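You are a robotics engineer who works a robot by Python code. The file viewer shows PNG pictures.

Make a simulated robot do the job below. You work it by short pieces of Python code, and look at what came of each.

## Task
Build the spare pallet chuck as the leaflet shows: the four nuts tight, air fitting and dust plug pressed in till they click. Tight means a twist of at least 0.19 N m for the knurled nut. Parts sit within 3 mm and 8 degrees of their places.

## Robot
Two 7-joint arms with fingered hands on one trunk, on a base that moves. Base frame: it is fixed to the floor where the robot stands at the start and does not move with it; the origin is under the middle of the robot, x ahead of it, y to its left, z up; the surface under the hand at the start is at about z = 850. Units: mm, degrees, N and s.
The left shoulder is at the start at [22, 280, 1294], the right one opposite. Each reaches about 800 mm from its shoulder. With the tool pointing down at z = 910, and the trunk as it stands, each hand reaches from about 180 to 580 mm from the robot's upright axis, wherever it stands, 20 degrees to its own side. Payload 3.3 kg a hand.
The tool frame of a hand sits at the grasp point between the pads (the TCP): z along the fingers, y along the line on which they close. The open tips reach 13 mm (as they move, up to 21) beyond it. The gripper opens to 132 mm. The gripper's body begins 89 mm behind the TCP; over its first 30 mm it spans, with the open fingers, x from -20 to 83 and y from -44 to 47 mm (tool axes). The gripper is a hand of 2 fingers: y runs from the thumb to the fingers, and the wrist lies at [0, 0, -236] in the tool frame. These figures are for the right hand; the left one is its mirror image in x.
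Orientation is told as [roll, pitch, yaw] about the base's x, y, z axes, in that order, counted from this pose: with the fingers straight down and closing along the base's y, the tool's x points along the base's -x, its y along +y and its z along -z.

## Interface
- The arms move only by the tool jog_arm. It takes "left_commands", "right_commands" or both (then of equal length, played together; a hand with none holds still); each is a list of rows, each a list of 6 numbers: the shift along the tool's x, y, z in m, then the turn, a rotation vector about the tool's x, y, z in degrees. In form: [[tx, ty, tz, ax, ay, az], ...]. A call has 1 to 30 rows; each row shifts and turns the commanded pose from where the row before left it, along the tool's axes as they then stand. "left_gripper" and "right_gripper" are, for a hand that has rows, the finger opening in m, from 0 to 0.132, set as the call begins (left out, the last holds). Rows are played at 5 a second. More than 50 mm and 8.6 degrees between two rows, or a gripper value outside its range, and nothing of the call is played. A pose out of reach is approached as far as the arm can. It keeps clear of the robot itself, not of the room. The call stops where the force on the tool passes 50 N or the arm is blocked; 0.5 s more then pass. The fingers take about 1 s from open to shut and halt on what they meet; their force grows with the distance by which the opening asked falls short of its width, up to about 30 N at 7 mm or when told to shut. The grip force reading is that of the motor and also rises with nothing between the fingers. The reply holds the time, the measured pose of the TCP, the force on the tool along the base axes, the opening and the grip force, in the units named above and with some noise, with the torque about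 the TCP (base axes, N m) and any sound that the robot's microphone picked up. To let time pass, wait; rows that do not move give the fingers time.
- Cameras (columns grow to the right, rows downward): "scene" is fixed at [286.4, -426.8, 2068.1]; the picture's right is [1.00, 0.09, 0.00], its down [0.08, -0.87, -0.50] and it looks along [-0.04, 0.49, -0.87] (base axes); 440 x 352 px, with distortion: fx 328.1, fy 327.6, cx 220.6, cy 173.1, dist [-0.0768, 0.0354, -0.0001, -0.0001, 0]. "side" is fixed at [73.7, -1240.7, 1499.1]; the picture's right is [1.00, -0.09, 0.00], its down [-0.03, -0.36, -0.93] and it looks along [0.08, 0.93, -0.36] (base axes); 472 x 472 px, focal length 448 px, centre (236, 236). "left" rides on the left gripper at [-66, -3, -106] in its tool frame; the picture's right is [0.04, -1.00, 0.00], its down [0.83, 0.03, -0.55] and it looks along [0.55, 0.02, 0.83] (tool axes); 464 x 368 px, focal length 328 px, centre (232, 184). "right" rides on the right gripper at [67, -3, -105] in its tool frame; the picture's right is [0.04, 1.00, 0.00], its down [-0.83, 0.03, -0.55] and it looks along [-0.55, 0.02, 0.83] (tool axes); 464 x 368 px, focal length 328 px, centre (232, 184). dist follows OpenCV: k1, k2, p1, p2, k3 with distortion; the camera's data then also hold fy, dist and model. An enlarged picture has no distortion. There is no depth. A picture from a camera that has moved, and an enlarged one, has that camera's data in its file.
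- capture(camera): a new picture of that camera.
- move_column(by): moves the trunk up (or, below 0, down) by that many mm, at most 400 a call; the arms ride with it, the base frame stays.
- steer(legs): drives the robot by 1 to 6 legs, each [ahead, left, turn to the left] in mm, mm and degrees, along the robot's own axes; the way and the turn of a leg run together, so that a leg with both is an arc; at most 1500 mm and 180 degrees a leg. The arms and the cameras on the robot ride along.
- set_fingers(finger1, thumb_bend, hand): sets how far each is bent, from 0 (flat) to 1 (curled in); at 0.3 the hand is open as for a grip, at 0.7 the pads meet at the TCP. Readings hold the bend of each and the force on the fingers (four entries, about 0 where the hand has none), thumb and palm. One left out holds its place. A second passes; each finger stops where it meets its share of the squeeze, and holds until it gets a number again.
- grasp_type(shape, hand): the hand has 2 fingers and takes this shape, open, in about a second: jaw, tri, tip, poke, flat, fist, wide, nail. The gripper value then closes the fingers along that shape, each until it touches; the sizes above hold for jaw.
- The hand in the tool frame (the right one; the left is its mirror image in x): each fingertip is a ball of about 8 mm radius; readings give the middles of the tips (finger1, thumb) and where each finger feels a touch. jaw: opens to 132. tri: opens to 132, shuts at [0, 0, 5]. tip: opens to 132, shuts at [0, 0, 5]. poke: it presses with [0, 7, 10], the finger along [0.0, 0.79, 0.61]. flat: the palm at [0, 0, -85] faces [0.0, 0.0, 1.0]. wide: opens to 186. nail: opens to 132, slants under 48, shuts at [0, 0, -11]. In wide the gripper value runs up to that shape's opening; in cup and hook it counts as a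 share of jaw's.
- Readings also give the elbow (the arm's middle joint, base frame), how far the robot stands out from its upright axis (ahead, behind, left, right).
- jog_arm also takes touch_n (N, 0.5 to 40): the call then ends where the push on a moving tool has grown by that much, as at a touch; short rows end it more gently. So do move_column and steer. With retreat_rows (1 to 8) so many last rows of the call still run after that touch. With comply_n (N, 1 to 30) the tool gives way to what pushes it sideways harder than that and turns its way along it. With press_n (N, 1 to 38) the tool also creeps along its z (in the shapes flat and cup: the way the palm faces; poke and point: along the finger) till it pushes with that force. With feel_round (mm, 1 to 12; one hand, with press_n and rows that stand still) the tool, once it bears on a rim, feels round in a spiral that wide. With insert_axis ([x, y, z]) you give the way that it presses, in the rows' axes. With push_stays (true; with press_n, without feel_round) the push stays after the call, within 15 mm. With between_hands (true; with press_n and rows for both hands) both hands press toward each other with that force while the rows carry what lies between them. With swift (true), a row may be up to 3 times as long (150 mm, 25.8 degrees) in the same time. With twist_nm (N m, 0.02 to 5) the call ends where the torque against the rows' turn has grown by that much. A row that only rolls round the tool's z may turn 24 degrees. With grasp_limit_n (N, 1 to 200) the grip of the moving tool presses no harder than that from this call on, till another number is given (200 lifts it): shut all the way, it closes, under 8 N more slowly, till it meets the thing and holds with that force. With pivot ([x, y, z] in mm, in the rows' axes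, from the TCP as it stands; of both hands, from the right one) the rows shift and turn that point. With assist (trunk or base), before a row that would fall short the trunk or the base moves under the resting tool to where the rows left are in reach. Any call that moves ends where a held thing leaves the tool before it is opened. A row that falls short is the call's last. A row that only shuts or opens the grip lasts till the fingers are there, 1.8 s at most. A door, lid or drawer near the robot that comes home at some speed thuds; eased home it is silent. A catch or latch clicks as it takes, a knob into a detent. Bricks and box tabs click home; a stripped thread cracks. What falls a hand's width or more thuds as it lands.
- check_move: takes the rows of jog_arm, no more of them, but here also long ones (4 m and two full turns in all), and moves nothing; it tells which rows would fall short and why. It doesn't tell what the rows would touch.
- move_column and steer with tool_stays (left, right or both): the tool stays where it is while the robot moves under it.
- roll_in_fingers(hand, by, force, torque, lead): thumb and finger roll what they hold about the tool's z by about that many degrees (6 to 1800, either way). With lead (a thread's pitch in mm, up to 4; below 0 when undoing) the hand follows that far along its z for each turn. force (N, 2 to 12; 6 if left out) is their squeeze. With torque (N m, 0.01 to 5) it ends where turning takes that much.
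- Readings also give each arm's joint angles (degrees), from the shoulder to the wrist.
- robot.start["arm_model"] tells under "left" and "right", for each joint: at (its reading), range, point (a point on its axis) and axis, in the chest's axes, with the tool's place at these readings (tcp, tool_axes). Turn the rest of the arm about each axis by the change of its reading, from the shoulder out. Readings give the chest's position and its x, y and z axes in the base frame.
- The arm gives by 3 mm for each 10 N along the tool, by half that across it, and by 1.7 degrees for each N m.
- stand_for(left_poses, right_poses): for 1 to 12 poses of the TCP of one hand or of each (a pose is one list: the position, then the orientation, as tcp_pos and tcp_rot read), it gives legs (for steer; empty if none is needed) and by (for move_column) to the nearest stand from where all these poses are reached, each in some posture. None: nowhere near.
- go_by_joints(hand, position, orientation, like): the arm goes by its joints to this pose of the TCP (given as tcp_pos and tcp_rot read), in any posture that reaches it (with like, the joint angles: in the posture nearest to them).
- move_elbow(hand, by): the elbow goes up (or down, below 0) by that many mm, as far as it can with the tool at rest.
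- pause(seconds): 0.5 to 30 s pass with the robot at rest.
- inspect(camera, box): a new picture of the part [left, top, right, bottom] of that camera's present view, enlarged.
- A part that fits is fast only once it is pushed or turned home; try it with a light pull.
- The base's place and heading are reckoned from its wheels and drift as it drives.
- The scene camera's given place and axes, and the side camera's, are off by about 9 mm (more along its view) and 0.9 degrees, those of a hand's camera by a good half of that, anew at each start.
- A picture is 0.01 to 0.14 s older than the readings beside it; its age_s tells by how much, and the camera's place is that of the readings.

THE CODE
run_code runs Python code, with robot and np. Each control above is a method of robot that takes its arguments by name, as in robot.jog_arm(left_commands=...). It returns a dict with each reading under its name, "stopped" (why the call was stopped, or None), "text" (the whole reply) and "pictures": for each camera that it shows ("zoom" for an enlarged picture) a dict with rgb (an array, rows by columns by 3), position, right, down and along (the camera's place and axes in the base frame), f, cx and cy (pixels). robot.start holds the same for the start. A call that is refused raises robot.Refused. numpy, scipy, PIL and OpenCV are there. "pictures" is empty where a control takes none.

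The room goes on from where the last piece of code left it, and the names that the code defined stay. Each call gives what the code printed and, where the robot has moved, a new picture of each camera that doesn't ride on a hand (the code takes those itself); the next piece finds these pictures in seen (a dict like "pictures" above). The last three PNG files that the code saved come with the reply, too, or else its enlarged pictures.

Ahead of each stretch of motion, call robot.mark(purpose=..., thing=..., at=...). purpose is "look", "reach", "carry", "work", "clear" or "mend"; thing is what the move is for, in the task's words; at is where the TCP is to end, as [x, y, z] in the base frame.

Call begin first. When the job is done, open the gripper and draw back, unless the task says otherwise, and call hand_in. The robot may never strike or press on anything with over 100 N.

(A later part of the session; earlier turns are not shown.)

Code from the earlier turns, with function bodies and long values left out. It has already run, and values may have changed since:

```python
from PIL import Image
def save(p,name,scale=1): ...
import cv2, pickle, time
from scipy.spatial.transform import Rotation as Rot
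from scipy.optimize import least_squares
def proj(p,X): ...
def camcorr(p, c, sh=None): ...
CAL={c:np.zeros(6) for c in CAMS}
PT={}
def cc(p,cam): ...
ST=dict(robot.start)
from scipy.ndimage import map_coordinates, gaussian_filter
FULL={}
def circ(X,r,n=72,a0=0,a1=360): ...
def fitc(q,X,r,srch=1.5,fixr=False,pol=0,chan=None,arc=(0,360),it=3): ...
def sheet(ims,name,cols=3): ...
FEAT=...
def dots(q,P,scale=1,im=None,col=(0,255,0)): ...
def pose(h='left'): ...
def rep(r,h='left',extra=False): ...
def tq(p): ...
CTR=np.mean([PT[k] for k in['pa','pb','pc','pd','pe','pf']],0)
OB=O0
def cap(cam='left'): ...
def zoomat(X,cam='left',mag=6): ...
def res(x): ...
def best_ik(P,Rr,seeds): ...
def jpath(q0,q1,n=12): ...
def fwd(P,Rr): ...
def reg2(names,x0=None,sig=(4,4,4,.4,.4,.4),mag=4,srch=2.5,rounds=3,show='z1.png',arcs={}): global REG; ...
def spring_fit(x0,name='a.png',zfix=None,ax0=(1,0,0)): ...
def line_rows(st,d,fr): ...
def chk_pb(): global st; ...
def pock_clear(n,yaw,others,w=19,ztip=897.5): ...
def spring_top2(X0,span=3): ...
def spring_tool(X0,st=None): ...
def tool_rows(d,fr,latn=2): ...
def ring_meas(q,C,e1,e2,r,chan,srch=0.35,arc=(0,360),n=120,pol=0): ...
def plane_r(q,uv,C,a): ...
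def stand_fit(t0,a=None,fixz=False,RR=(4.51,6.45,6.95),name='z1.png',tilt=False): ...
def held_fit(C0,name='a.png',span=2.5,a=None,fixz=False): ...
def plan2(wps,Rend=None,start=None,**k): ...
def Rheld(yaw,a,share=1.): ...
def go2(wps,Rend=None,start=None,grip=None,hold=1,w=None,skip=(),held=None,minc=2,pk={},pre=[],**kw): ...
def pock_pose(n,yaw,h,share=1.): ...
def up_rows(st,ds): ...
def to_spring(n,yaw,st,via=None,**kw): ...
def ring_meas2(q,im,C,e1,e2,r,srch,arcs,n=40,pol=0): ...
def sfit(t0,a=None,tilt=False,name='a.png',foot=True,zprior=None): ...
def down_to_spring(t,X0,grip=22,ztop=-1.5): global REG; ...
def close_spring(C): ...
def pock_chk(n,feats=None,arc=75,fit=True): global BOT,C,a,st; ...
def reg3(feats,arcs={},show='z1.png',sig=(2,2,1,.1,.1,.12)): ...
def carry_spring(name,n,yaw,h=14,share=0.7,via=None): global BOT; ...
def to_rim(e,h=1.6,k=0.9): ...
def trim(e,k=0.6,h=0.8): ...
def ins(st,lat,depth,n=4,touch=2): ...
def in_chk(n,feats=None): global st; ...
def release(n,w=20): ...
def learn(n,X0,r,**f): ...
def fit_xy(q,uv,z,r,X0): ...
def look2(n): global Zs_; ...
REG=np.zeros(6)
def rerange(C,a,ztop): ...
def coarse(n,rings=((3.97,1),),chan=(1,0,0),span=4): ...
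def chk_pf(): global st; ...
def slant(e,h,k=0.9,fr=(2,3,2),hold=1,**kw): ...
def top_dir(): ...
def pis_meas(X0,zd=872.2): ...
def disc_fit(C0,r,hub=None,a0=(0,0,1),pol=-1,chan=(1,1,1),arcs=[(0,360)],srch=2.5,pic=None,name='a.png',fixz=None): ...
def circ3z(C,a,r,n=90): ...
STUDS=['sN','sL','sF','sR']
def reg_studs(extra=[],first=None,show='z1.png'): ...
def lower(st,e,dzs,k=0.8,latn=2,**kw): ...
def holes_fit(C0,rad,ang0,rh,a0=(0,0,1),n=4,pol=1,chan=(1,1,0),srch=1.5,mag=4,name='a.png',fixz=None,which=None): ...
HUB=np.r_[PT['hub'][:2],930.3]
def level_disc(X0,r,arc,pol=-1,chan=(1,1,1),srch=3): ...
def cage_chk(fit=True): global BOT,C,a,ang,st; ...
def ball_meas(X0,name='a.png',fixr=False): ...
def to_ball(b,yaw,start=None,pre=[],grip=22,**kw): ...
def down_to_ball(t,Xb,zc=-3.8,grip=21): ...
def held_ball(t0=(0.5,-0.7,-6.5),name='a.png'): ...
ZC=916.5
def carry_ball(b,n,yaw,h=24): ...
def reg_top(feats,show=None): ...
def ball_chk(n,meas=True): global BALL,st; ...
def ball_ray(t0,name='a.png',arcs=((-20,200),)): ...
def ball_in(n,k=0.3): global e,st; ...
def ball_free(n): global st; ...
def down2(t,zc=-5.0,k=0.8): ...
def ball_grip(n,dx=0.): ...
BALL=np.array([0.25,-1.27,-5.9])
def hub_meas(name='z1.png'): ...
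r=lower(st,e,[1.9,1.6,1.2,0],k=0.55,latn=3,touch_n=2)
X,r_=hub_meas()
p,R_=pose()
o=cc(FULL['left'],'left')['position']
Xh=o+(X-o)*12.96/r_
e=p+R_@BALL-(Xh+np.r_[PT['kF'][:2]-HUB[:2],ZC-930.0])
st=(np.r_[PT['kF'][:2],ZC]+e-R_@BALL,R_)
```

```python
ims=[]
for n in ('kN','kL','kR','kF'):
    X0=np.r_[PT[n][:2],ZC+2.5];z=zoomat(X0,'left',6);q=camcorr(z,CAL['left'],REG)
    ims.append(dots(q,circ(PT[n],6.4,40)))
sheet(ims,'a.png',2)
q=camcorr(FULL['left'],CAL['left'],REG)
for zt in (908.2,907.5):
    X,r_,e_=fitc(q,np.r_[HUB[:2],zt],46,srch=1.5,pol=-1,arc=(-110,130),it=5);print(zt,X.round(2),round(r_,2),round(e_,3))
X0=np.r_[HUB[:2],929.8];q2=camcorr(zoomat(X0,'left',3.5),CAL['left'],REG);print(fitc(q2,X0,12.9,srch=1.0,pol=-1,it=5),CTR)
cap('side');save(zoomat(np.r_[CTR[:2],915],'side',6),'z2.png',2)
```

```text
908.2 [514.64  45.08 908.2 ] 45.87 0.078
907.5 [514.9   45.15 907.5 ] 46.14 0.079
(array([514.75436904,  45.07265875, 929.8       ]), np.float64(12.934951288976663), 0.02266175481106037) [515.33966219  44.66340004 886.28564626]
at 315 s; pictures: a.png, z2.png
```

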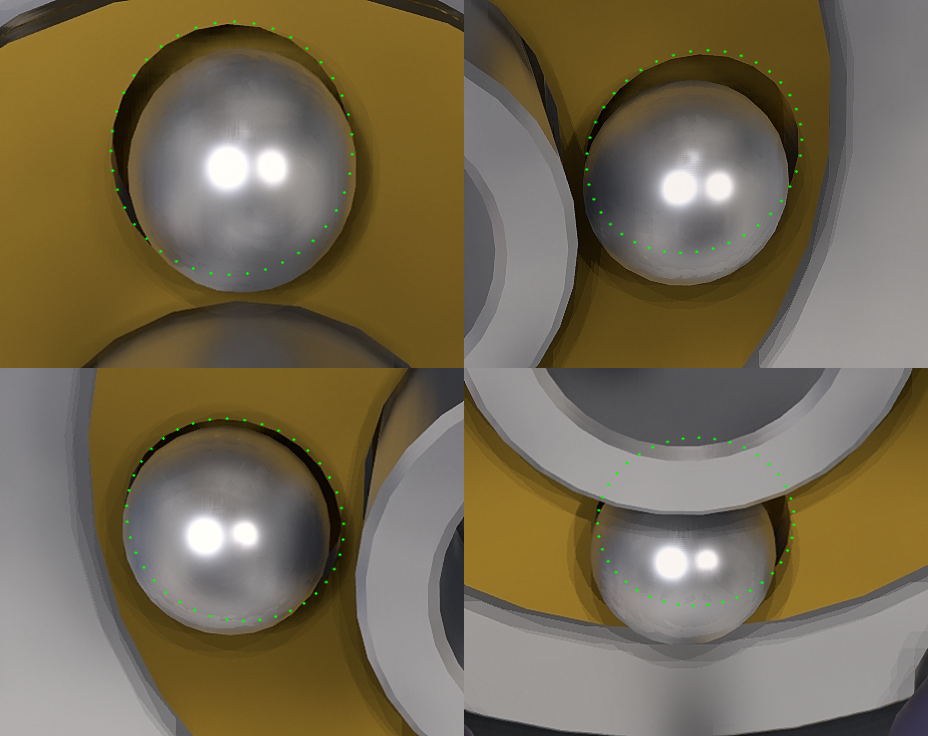

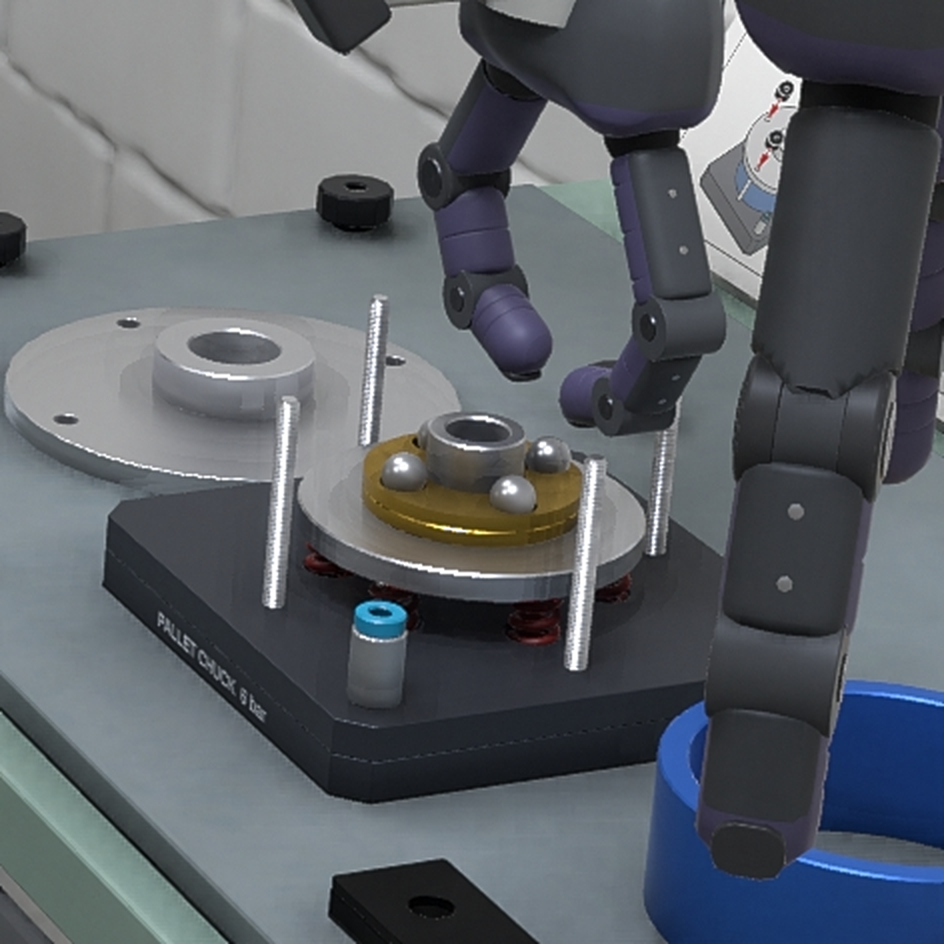

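```python
import os;print(sorted(os.listdir('.')))
print(ST['right_tcp_pos'],ST['right_tcp_rot'],ST['right_gripper_width'],ST['right_fingertips'])
zr=robot.capture(camera='right')['pictures']['right'];save(zr,'a.png',2)
```

```text
['.link', '.mark', '.new', '.shown', 'a.png', 'l.png', 'now.json', 'pics', 'printed.txt', 'r.png', 'z1.png', 'z2.png', 'z3.png']
[379.8, -521.1, 1150.4] [-0.2, 0.0, -27.2] 131.7 [[0.0, 74.3, 4.6], [0.0, -74.0, 5.1]]
at 315 s; pictures: a.png
```

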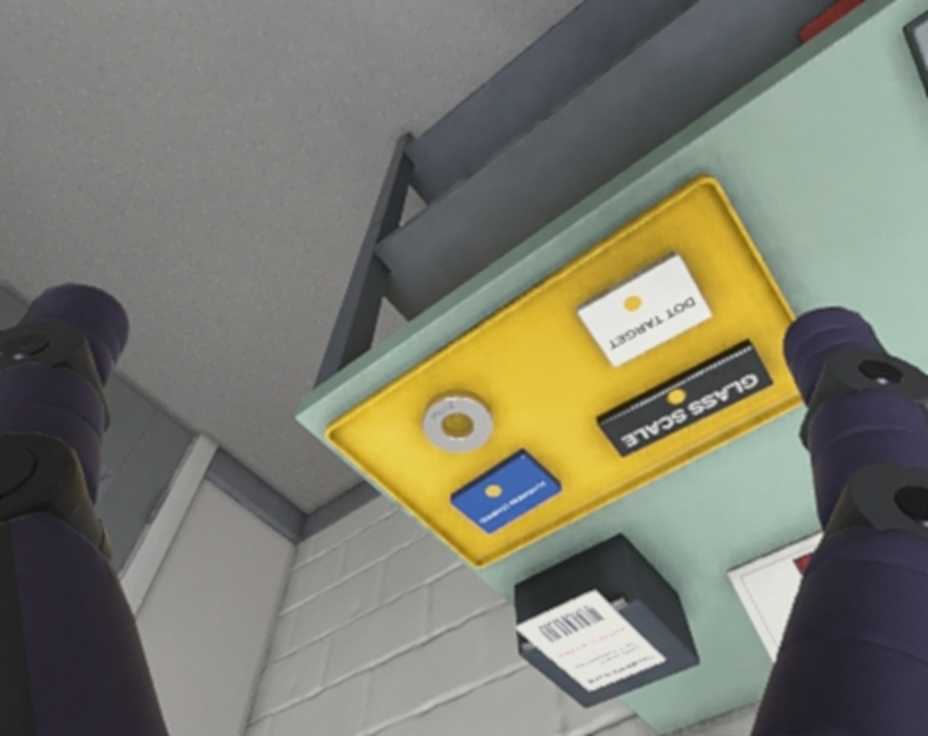

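```python
SHAPE='jaw'   # above 48 mm the nail shape has the jaw's outline
E=np.r_[PT['ring'][:2],930.]
robot.mark(purpose='reach',thing='blue ring',at=[float(E[0]),float(E[1]),899.])
p=st[0]
r=go2([(np.r_[p[:2],974],192.45),(np.r_[p[:2]+(E[:2]-p[:2])*0.62,974],164),(np.r_[E[:2],955],147.45),(E,147.45)],start=st,pre=up_rows(st,[14]),grip=130,skip=('ring','in_kF'),pk=dict(blend=22,v=34,ramp=1.5),minc=2)
save(FULL['left'],'a.png',2)
```

```text
t 317.3 stop None | cam-tcp [ 572.2 -112.8  932.8] [  0.4  -0.2 147.8] read [573.3, -111.9, 931.3] | F [-1.0, 0.8, 0.2] T [-0.06, -0.01, -0.03] | w 130.1 gf 0.1 tips [[0.2, 74.1, 5.2], [0.0, -74.5, 4.6]] ff [0.1, 0.1, 0.1, 0.0, 0.0, 0.1]
   rows 11 clear (12.1, 'sL', 0) err [0.4 1.6 2.8] q [93.6, 47.1, -115.5, 97.1, -66.7, -0.4, 44.3]
at 317 s; pictures: scene, side, a.png
```

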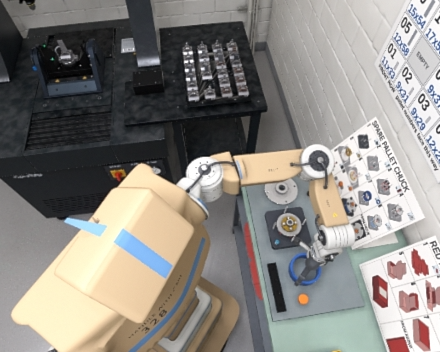

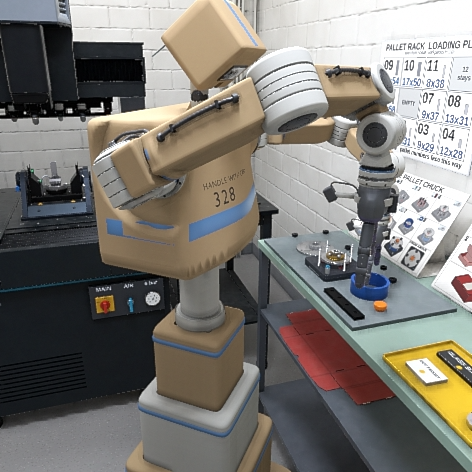

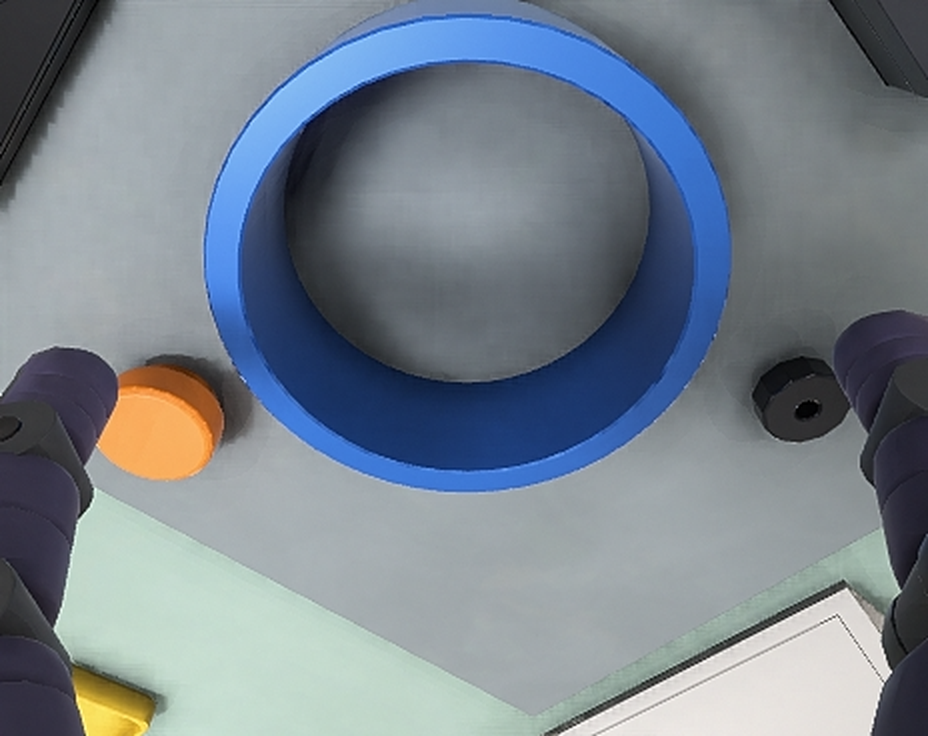

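```python
def frame_of(x):
    return Rot.from_rotvec(np.radians([-x[4],x[3],0])).as_matrix()
def arcs_fit(x0,arcs,par,free=(),pri=(50,50,50,5,5),srch=(2.5,1.2,0.6,0.4),mag=3,chan=(-1,0,1),seg=40,name='a.png',ppri=0.3,verbose=True):
    """x=[centre(3), tilt x, tilt y (deg)] in tool frame; arcs: (radius key, depth key or number, a0, a1, pol[,chan])"""
    p,R_=pose();x=np.array(x0,float);x00=x.copy();par=dict(par);p0=dict(par);val=lambda k,pp:pp[k] if isinstance(k,str) else k
    segs=[]
    for A in arcs:
        n=max(1,int(np.ceil((A[3]-A[2])/seg)));ed=np.linspace(A[2],A[3],n+1)
        for a,b in zip(ed[:-1],ed[1:]):
            Rp=frame_of(x);m=np.radians((a+b)/2);X=x[:3]+Rp@np.array([val(A[0],par)*np.cos(m),val(A[0],par)*np.sin(m),val(A[1],par)])
            z=zoomat(p+R_@X,'left',mag)
            if z is None: continue
            segs.append((A,a,b,tq(z),gaussian_filter(np.asarray(z['rgb']).astype(float)@np.array(A[5] if len(A)>5 else chan,float),0.9)))
    for sr in srch:
        Rp=frame_of(x);obs=[]
        for A,a,b,q,im in segs:
            U=ring_meas2(q,im,x[:3]+Rp[:,2]*val(A[1],par),Rp[:,0],Rp[:,1],val(A[0],par),sr,[(a,b)],n=20,pol=A[4])
            U=U[(U[:,0]>4)&(U[:,0]<im.shape[1]-4)&(U[:,1]>4)&(U[:,1]<im.shape[0]-4)]
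            if len(U): obs.append((A,q,U))
        def f(v):
            pp=dict(par);pp.update({k:v[5+i] for i,k in enumerate(free)});Rp=frame_of(v)
            return np.concatenate([plane_r(q,U,v[:3]+Rp[:,2]*val(A[1],pp),Rp[:,2])-val(A[0],pp) for A,q,U in obs]+[(v[:5]-x00)/np.array(pri)*0.3,[(pp[k]-p0[k])*ppri for k in free]])
        s=least_squares(f,np.r_[x,[par[k] for k in free]],loss='cauchy',f_scale=0.1);x=s.x[:5];par.update({k:s.x[5+i] for i,k in enumerate(free)})
    q=tq(FULL['left']);I=cv2.resize(np.asarray(q['rgb']).astype('uint8'),None,fx=2,fy=2,interpolation=cv2.INTER_CUBIC);Rp=frame_of(x)
    for A in arcs:
        an=np.radians(np.arange(A[2],A[3]+1,4));P=x[:3]+np.c_[val(A[0],par)*np.cos(an),val(A[0],par)*np.sin(an),val(A[1],par)+0*an]@Rp.T
        for u,v in proj(q,P)*2: cv2.circle(I,(int(u),int(v)),1,(0,255,0),-1)
    if name: Image.fromarray(I).save(name)
    if verbose: print('  fit',x.round(2),{k:round(float(par[k]),2) for k in free},'med %.3f n %d'%(np.median(np.abs(s.fun)),len(s.fun)))
    return x,par
p,R_=pose();t=R_.T@(PT['ring']-p);a=R_.T@[0,0,-1];print(t,np.degrees(a[:2]))
RARC=[('ro',0.5,-95,95,-1),('ri',0.5,125,235,1),('ri','H',-100,100,1)]
x0=np.r_[t,np.degrees(a[:2])]
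x,par=arcs_fit(x0,RARC,dict(ro=54.5,ri=47.4,H=39.5),free=('ro','ri'),pri=(50,50,50,5,5),ppri=0.01)
x,par=arcs_fit(x0,RARC,dict(ro=54.5,ri=47.4,H=39.5),free=('ro','ri','H'),pri=(50,50,0.01,.01,.01),ppri=0.01)
save(zoomat(p+R_@(x[:3]+[0,54,0]),'left',6),'z1.png',2)
```

```text
[ 0.63567451  1.39625791 28.54469003] [ 0.16186686 -0.39435864]
  fit [-0.75  0.15 28.43  0.15 -0.33] {'ro': 54.3, 'ri': 47.06} med 0.030 n 267
  fit [-0.72  0.19 28.54  0.16 -0.39] {'ro': 54.37, 'ri': 47.09, 'H': 39.48} med 0.032 n 268
at 317 s; pictures: a.png, z1.png
```

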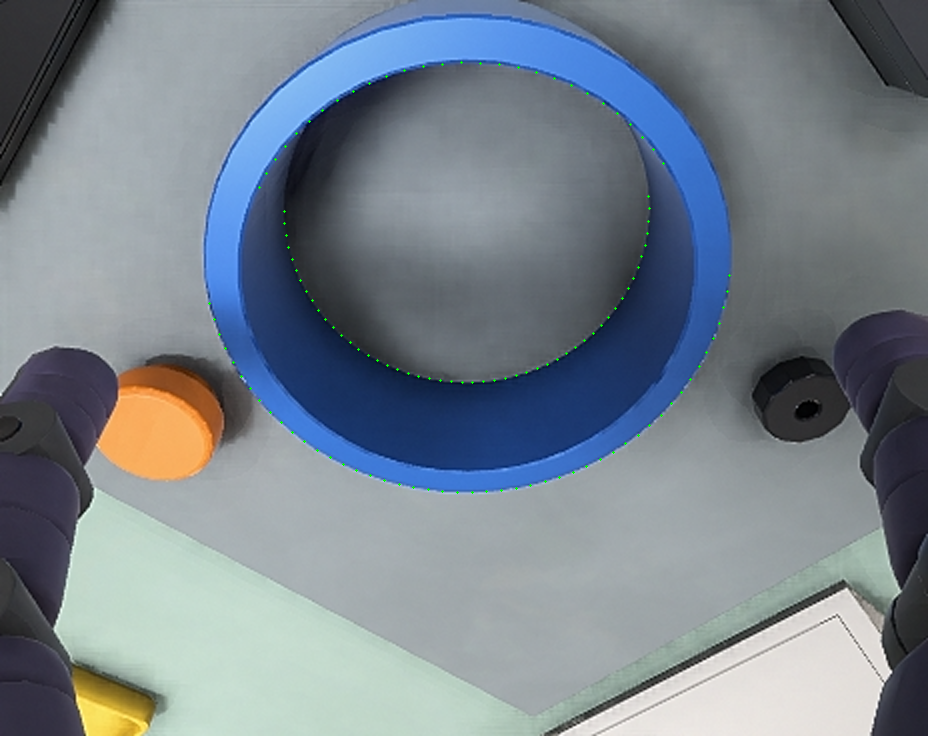

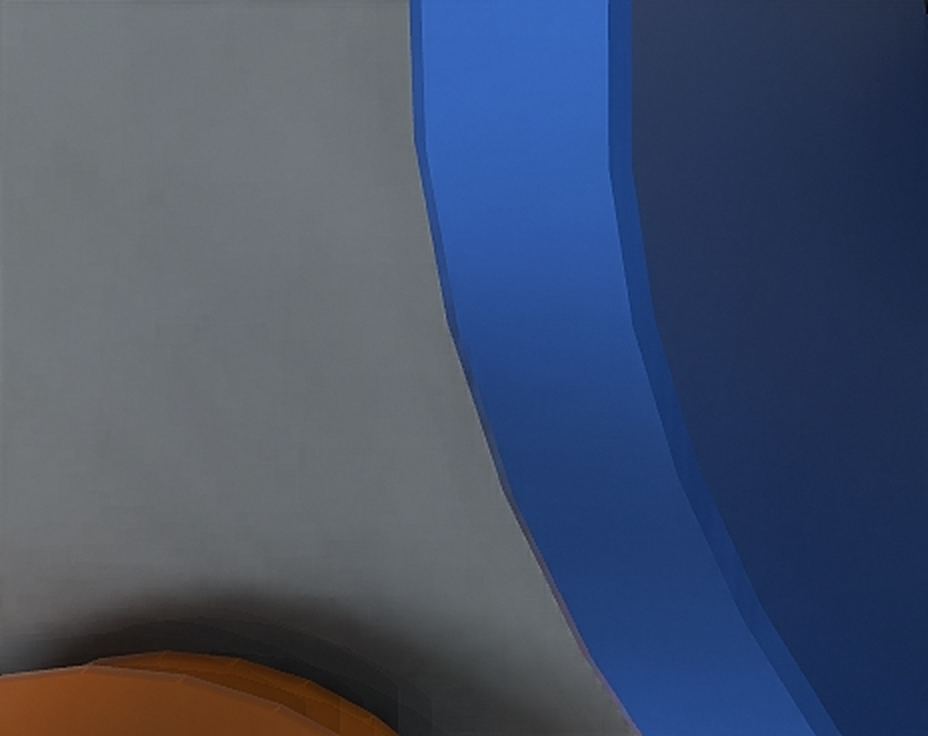

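```python
RP=dict(ro=54.3,ri=47.06,H=39.5)
rows=tool_rows([0.6*(x[0]-0.5),0.6*(x[1]+0.3),x[2]+5],[1.2,2,2,1],3)
for r_ in rows[:3]: r_[3]=-x[4]/3*0.8;r_[4]=x[3]/3*0.8
r=rep(robot.jog_arm(left_commands=rows+[[0.]*6],left_gripper=0.118))
RARC2=[('ro',0.5,-65,65,-1),('ri',0.5,125,235,1),('ri','H',-85,85,1)]
x,par=arcs_fit([0.3,-0.2,-5,0,0],RARC2,RP)
cap('side');save(zoomat(PT['ring'],'side',5),'z2.png',2)
```

```text
t 318.4 stop None | cam-tcp [ 571.  -112.4  897.9] [ -0.2  -0.4 147.8] read [571.8, -111.4, 895.5] | F [0.4, 0.5, 0.3] T [0.02, -0.02, -0.02] | w 116.5 gf 0.1 tips [[-0.4, 66.5, 4.9], [-0.2, -67.9, 4.9]] ff [0.0, 0.0, 0.0, 0.0, 0.0, 0.0]
  fit [-0.05  0.48 -6.92  0.18  0.32] {} med 0.045 n 245
at 318 s; pictures: scene, side, a.png, z2.png
```

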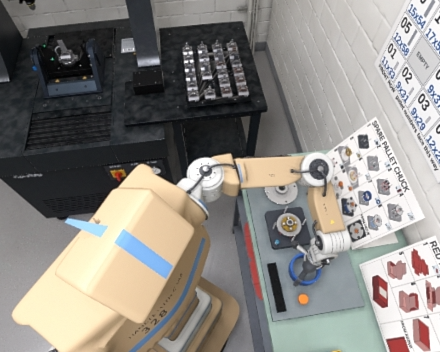

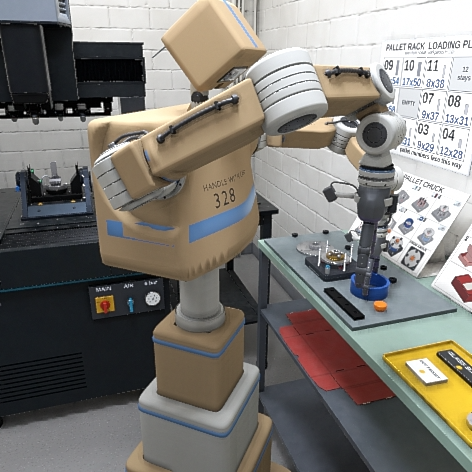

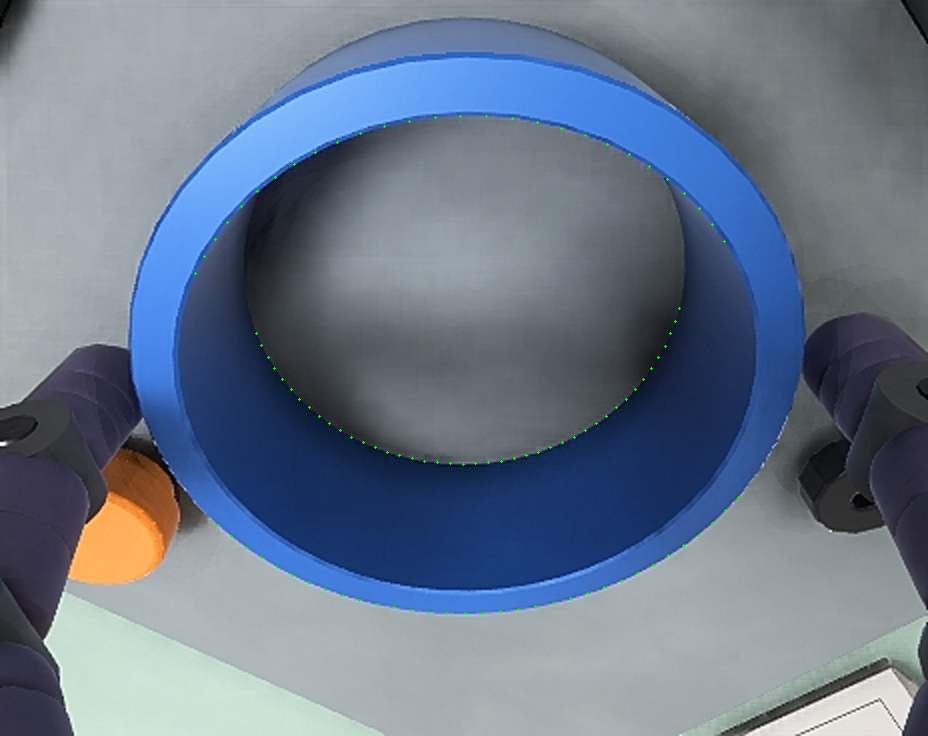

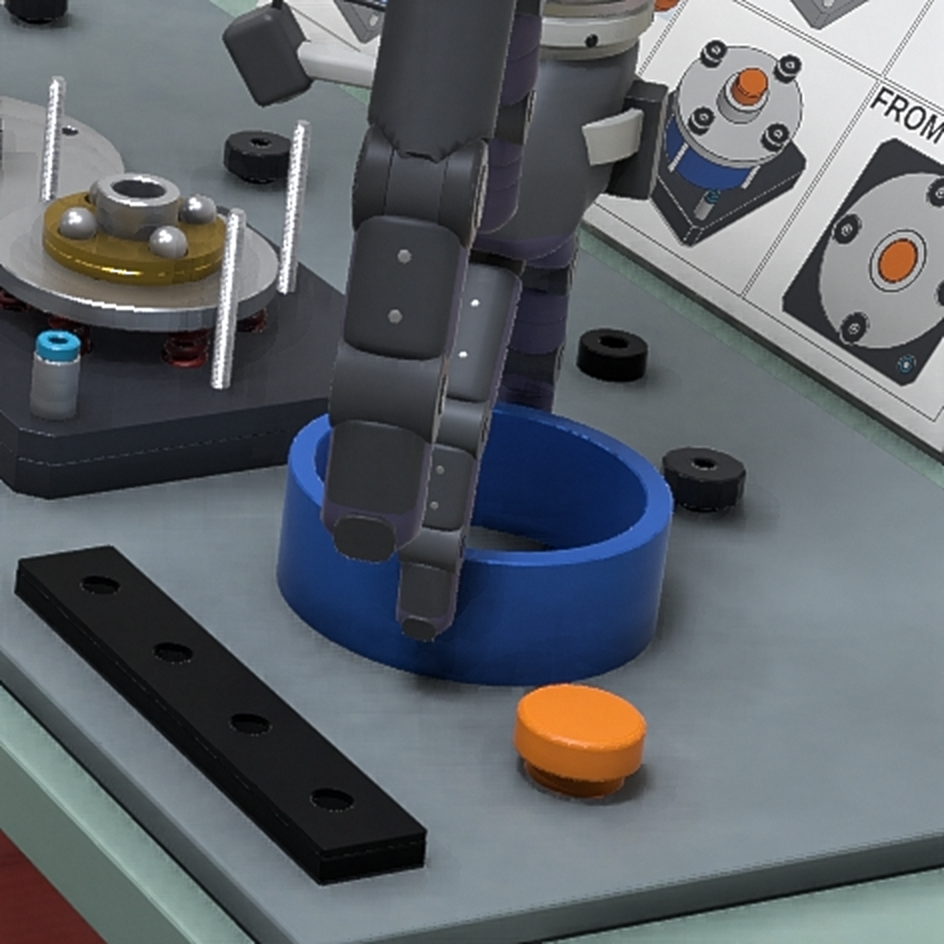

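```python
r=rep(robot.jog_arm(left_commands=tool_rows([-0.2,0.4,0],[1],1)+[[0.]*6]*3,left_gripper=0.0,grasp_limit_n=14))
x,par=arcs_fit(x,RARC2,RP,name='z1.png')
ff=r['left_finger forces']
if min(ff[0],ff[4])>6:
    robot.mark(purpose='carry',thing='blue ring',at=[float(CTR[0]),float(CTR[1]),920.])
    r=rep(robot.jog_arm(left_commands=up_rows(pose(),[2,4,6])+[[0.]*6]*2))
    x,par=arcs_fit(x,RARC2,RP)
```

```text
t 319.8 stop None | cam-tcp [ 570.9 -113.2  900.1] [ -0.3  -0.2 147.8] read [573.0, -110.8, 897.3] | F [-1.1, -2.5, -0.4] T [0.09, -0.06, 0.04] | w 102.6 gf 14.0 tips [[0.2, 59.8, 5.3], [0.5, -59.4, 5.6]] ff [13.1, 0.0, 0.0, 0.0, 11.7, 0.1]
   >> left_mean force: [-0.5, -0.89, 0.18]
   >> left_touch: [[0.1, 53.3, 5.0], [0.2, -53.0, 3.6]]
  fit [-0.1  -0.33 -6.42  0.1   0.41] {} med 0.043 n 245
t 320.9 stop None | cam-tcp [ 571.  -112.2  910.7] [ -0.1  -0.2 147.8] read [571.7, -111.3, 908.6] | F [0.4, 0.3, -2.5] T [0.04, -0.01, -0.02] | w 101.7 gf 14.2 tips [[0.2, 59.8, 5.3], [0.5, -59.4, 5.6]] ff [13.5, 0.0, 0.1, 0.0, 13.4, 0.0]
   >> left_mean force: [-0.47, 0.26, -2.07]
   >> left_touch: [[-0.2, 53.6, 4.9], [-0.2, -53.5, 2.7]]
  fit [-0.1  -0.35 -6.17  0.19  0.61] {} med 0.044 n 245
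at 321 s; pictures: scene, side, z1.png, a.png
```

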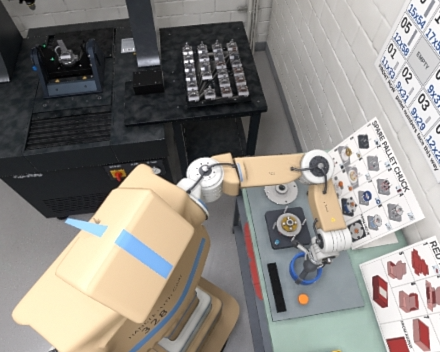

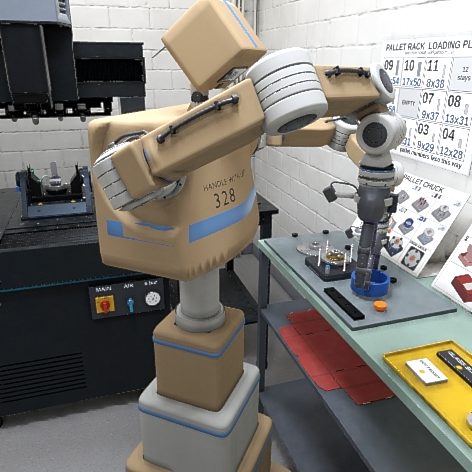

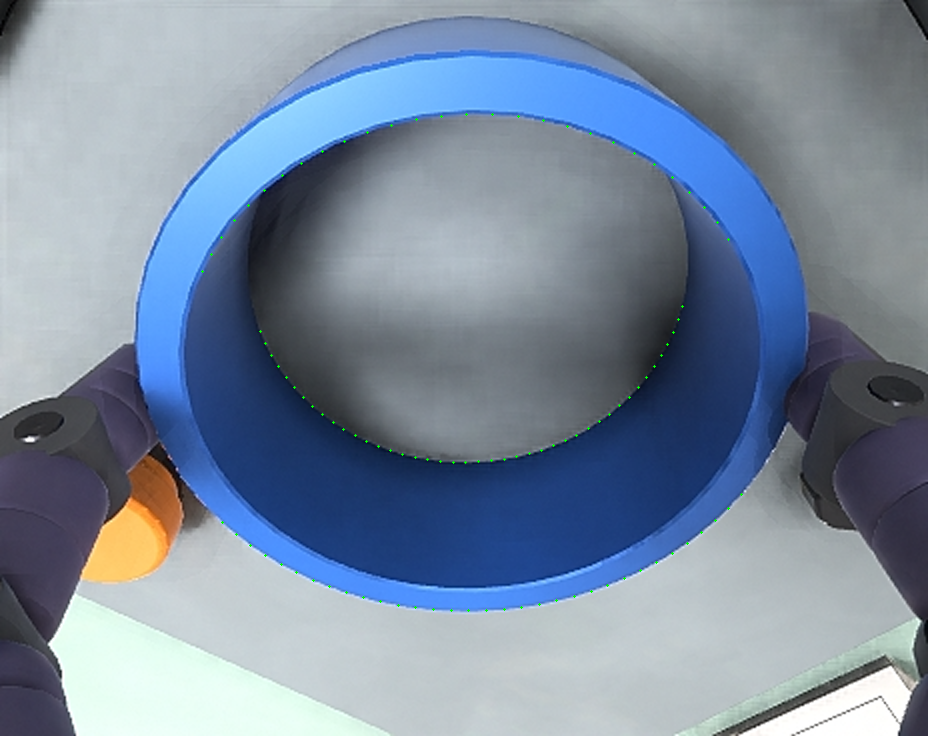

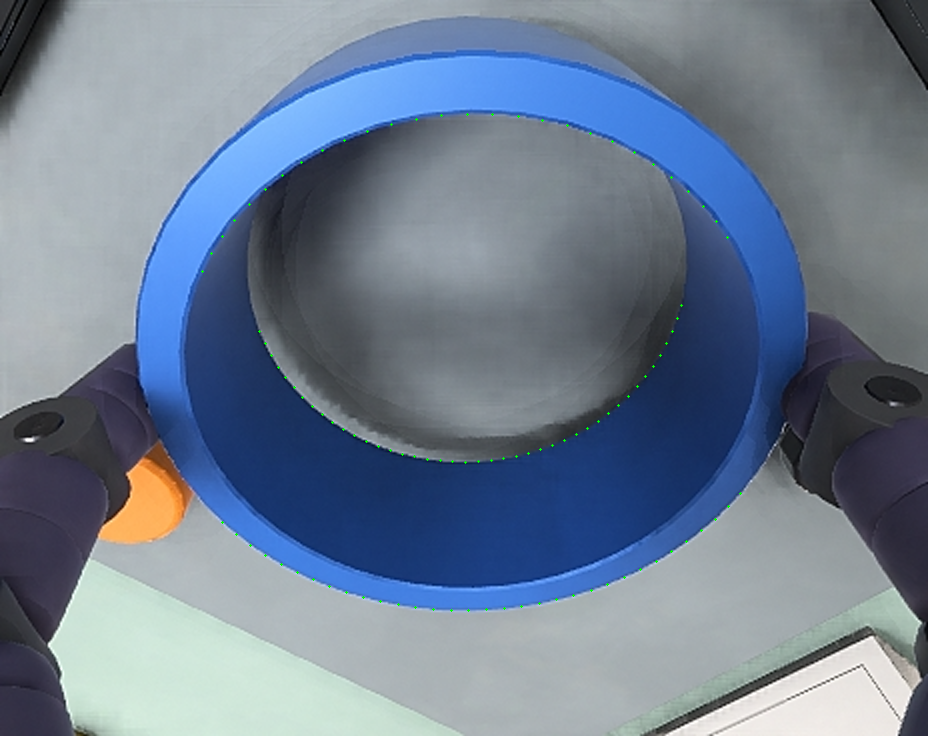

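```python
OB.pop('ring',None);XR=x.copy()
def held_axis(x): return frame_of(x)[:,2]
Rr=Rheld(147.45,held_axis(XR));B=XR[:3]+held_axis(XR)*40
E=np.r_[CTR[:2],946.2+17]-Rr@B;p,R_=pose();print(E,(Rr@held_axis(XR)).round(4))
r=go2([(np.r_[p[:2]+(E[:2]-p[:2])*0.12,1006],147.45),(np.r_[E[:2]+(p[:2]-E[:2])*0.15,1006],147.45),(E,147.45)],Rr,held=(54.5,34.5),w=102,pk=dict(blend=28,v=26,ramp=2.2),minc=6)
x,par=arcs_fit(XR,RARC2,RP)
st=reg_top(STUDS+['t_fit'])
```

```text
[515.25848192  44.38060244 997.02412756] [-0.  0. -1.]
t 324.2 stop None | cam-tcp [516.   42.2 994.4] [ -0.5  -0.3 147.4] read [516.8, 44.3, 994.0] | F [0.7, 0.5, -1.6] T [0.0, 0.0, -0.01] | w 101.6 gf 14.2 tips [[0.2, 59.8, 5.3], [0.5, -59.4, 5.6]] ff [13.3, 0.1, 0.1, 0.0, 13.4, 0.1]
   >> left_touch: [[0.6, 54.7, 4.5], [0.2, -54.3, 3.2]]
   rows 13 clear (16.2, 'sN', 11) err [ 0.7 -2.2 -2.7] q [110.2, 81.4, -118.2, 120.8, -81.7, -2.4, 33.0]
  fit [-0.04 -0.39 -6.07  0.26  0.54] {} med 0.034 n 245
  coarse sN [ 0.3 -1. ] 1.0
  reg ['sN', 'sL', 'sF', 'sR', 't_fit'] [ 0.06 -1.22 -0.57 -0.02 -0.07 -0.03] rms 0.63
at 324 s; pictures: scene, side, a.png
```

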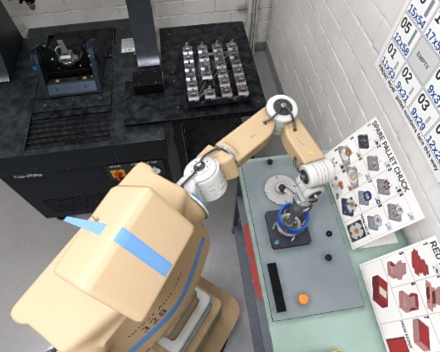

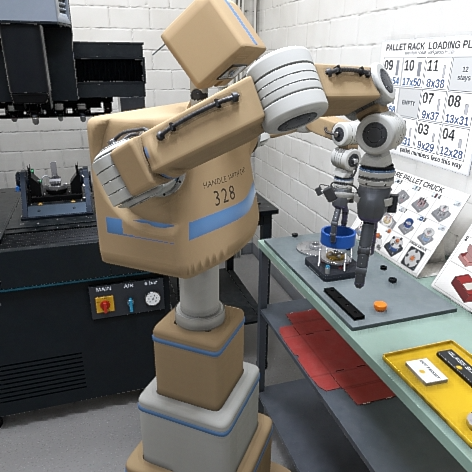

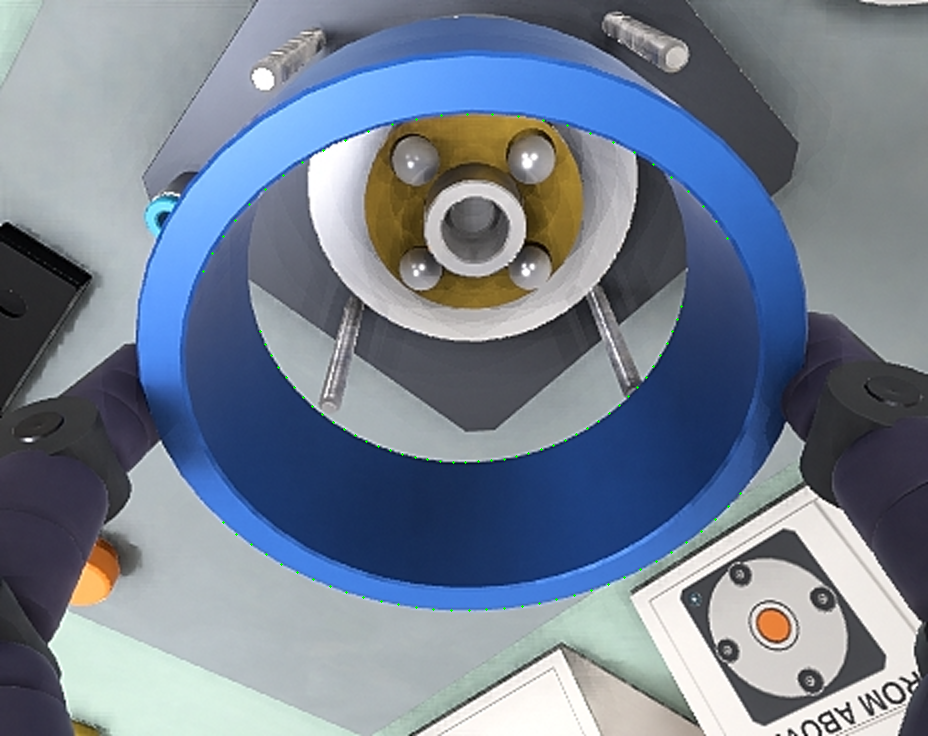

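```python
PT['hub']=np.array([514.75,45.1,929.8]);FEAT['hub']=dict(r=12.93,pol=-1,srch=1.0)
def ring_chk(feats,fit=True):
    global st,XR
    if fit: XR,_=arcs_fit(XR,RARC2,RP)
    st=reg_top(feats,show='z1.png');a=st[1]@held_axis(XR)
    e=st[0]+st[1]@(XR[:3]+held_axis(XR)*40)-np.r_[TGT,946.2];print('  ring bottom - stud tops',e.round(2),'tilt (bottom leans to)',np.degrees(a[:2]).round(2));return e
TGT=0.75*CTR[:2]+0.25*PT['hub'][:2]
e=ring_chk(['sN','sL','sR','hub'])
```

```text
fit [-0.04 -0.39 -6.07  0.26  0.55] {} med 0.032 n 245
  coarse sN [ 0.3 -1. ] 1.0
  reg ['sN', 'sL', 'sR', 'hub'] [ 0.14 -1.15 -0.58 -0.05 -0.02  0.01] rms 0.46
  ring bottom - stud tops [ 1.17 -3.61 13.72] tilt (bottom leans to) [-0.01 -0.08]
at 324 s; pictures: a.png, z1.png
```

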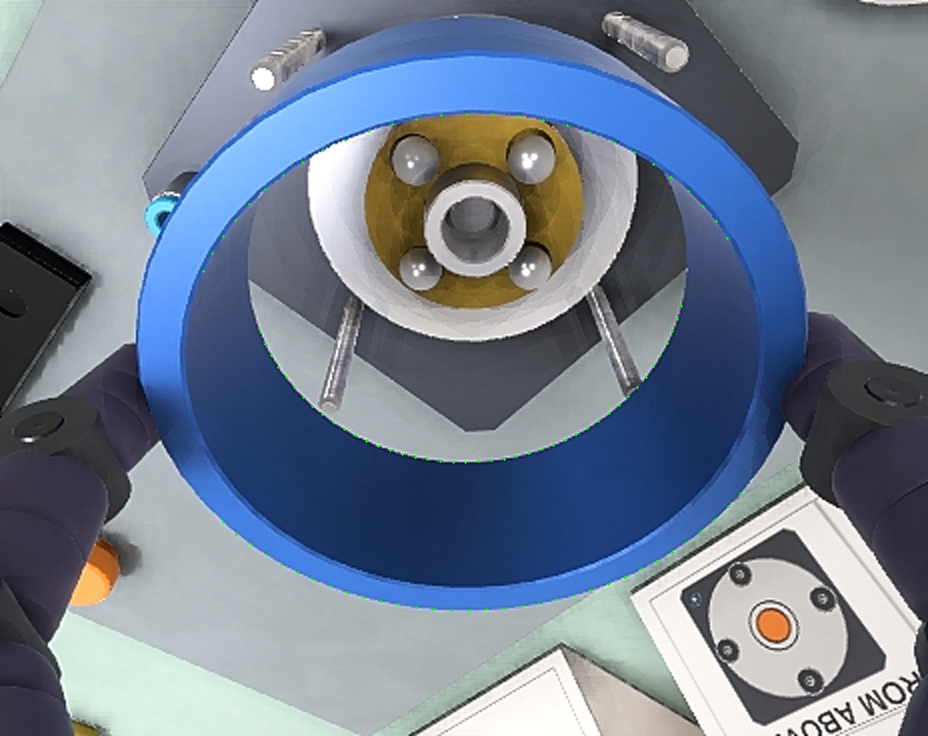

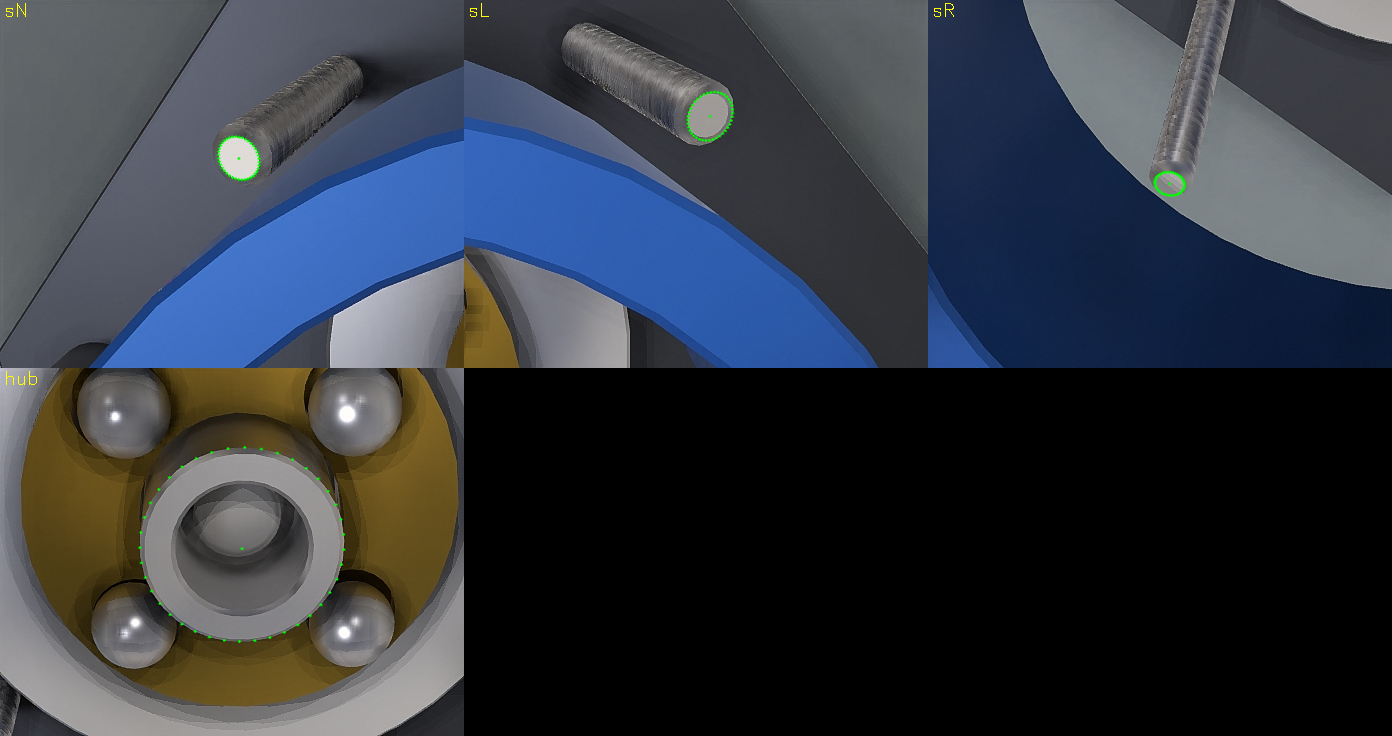

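```python
r=slant(e,3.5,0.7,fr=(2,3,2))
e=ring_chk(['sN','sL','hub'])
```

```text
t 325.3 stop None | cam-tcp [513.   45.4 986.3] [ -0.5  -0.4 147.3] read [515.2, 46.8, 983.5] | F [0.0, 0.7, -2.9] T [-0.01, 0.02, 0.0] | w 101.6 gf 13.8 tips [[0.2, 59.8, 5.3], [0.5, -59.4, 5.6]] ff [13.4, 0.1, 0.1, 0.0, 13.4, 0.0]
   >> left_touch: [[-0.6, 54.1, 5.1], [-0.2, -54.1, 3.2]]
  fit [-0.04 -0.4  -6.06  0.28  0.54] {} med 0.032 n 245
  coarse sN [ 1.4 -0.7] 1.0
  reg ['sN', 'sL', 'hub'] [ 1.27 -1.33 -1.81 -0.04 -0.02  0.05] rms 0.77
  ring bottom - stud tops [-0.7  -0.49  4.36] tilt (bottom leans to) [-0.06 -0.03]
at 325 s; pictures: scene, side, a.png, z1.png
```

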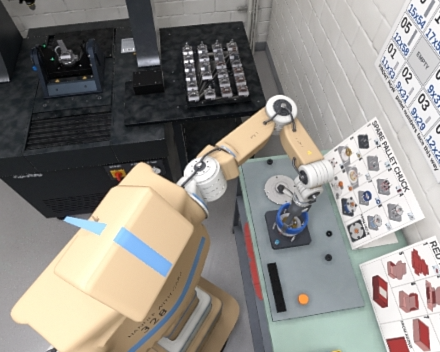

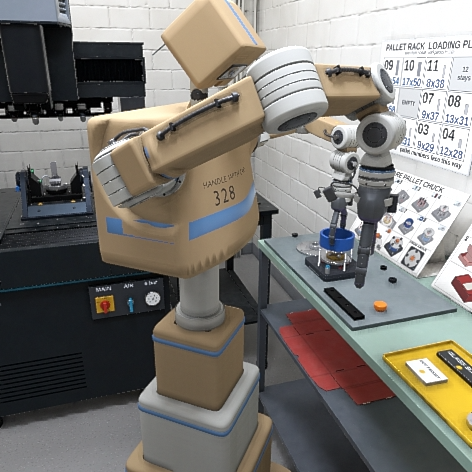

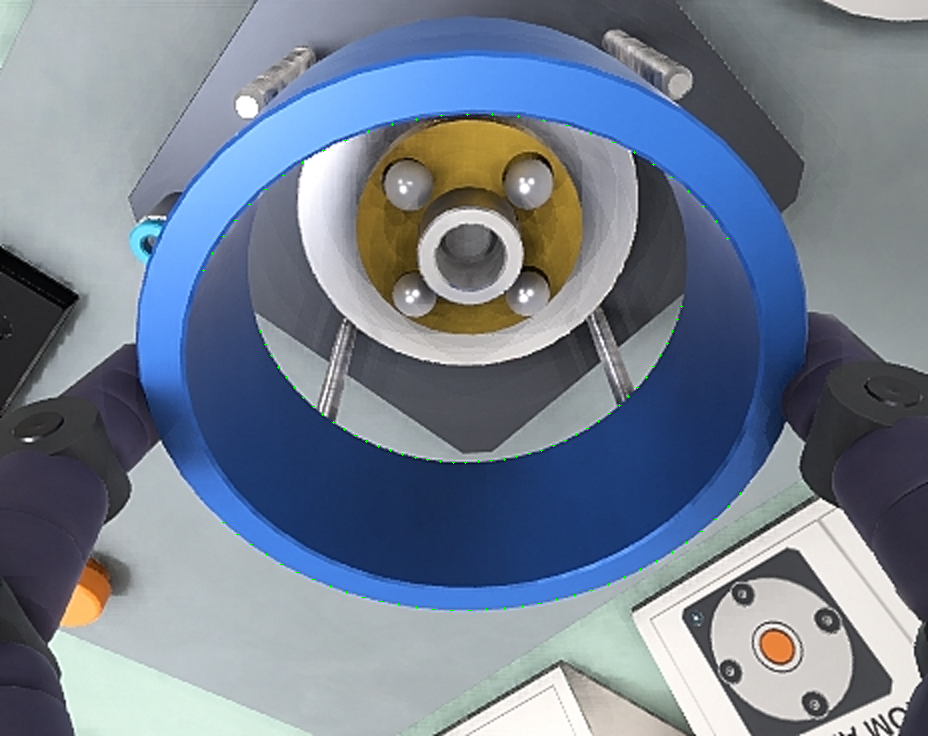

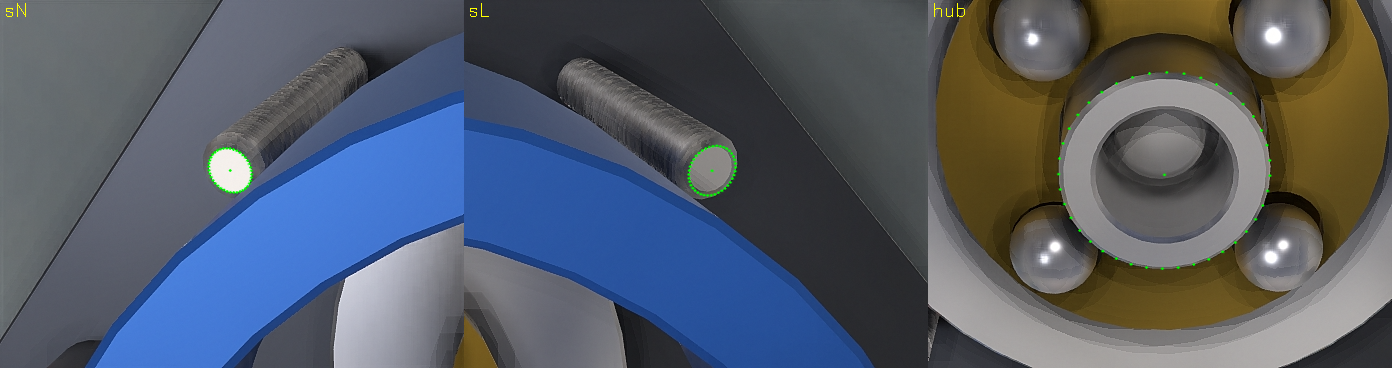

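```python
r=lower(st,e,[1.5,2,2.5,3,4,4,4,4,4,4,0,0],k=0.5,latn=2,touch_n=4)
e=ring_chk(['sN','sL','hub'])
```

```text
t 327.1 stop stopped in row 7 (left hand): the force on the tool changed by as much as was asked; the commanded pose now lies on the row's line, as far along as the tool got | cam-tcp [515.   46.1 975.7] [ -0.4  -0.3 147.3] read [517.0, 48.9, 973.6] | F [0.5, 0.0, -4.3] T [-0.02, -0.02, 0.0] | w 102.4 gf 13.9 tips [[0.2, 59.8, 5.3], [0.5, -59.4, 5.6]] ff [13.6, 0.1, 0.1, 0.1, 13.4, 0.1]
   >> left_touch: [[0.0, 54.2, 4.1], [-0.3, -53.1, 2.7]]
   >> stopped in row 7 (left hand): the force on the tool changed by as much as was asked; the commanded pose now lies on the row's line, as far along as the tool got
  fit [ 0.65 -0.15 -6.11 -1.88  0.25] {} med 0.041 n 245
  coarse sN [ 0.9 -0.4] 1.0
  reg ['sN', 'sL', 'hub'] [ 0.79 -0.9  -1.22 -0.03 -0.02  0.03] rms 0.55
  ring bottom - stud tops [ 0.07  1.02 -5.58] tilt (bottom leans to) [-1.7   1.29]
at 327 s; pictures: scene, side, a.png, z1.png
```

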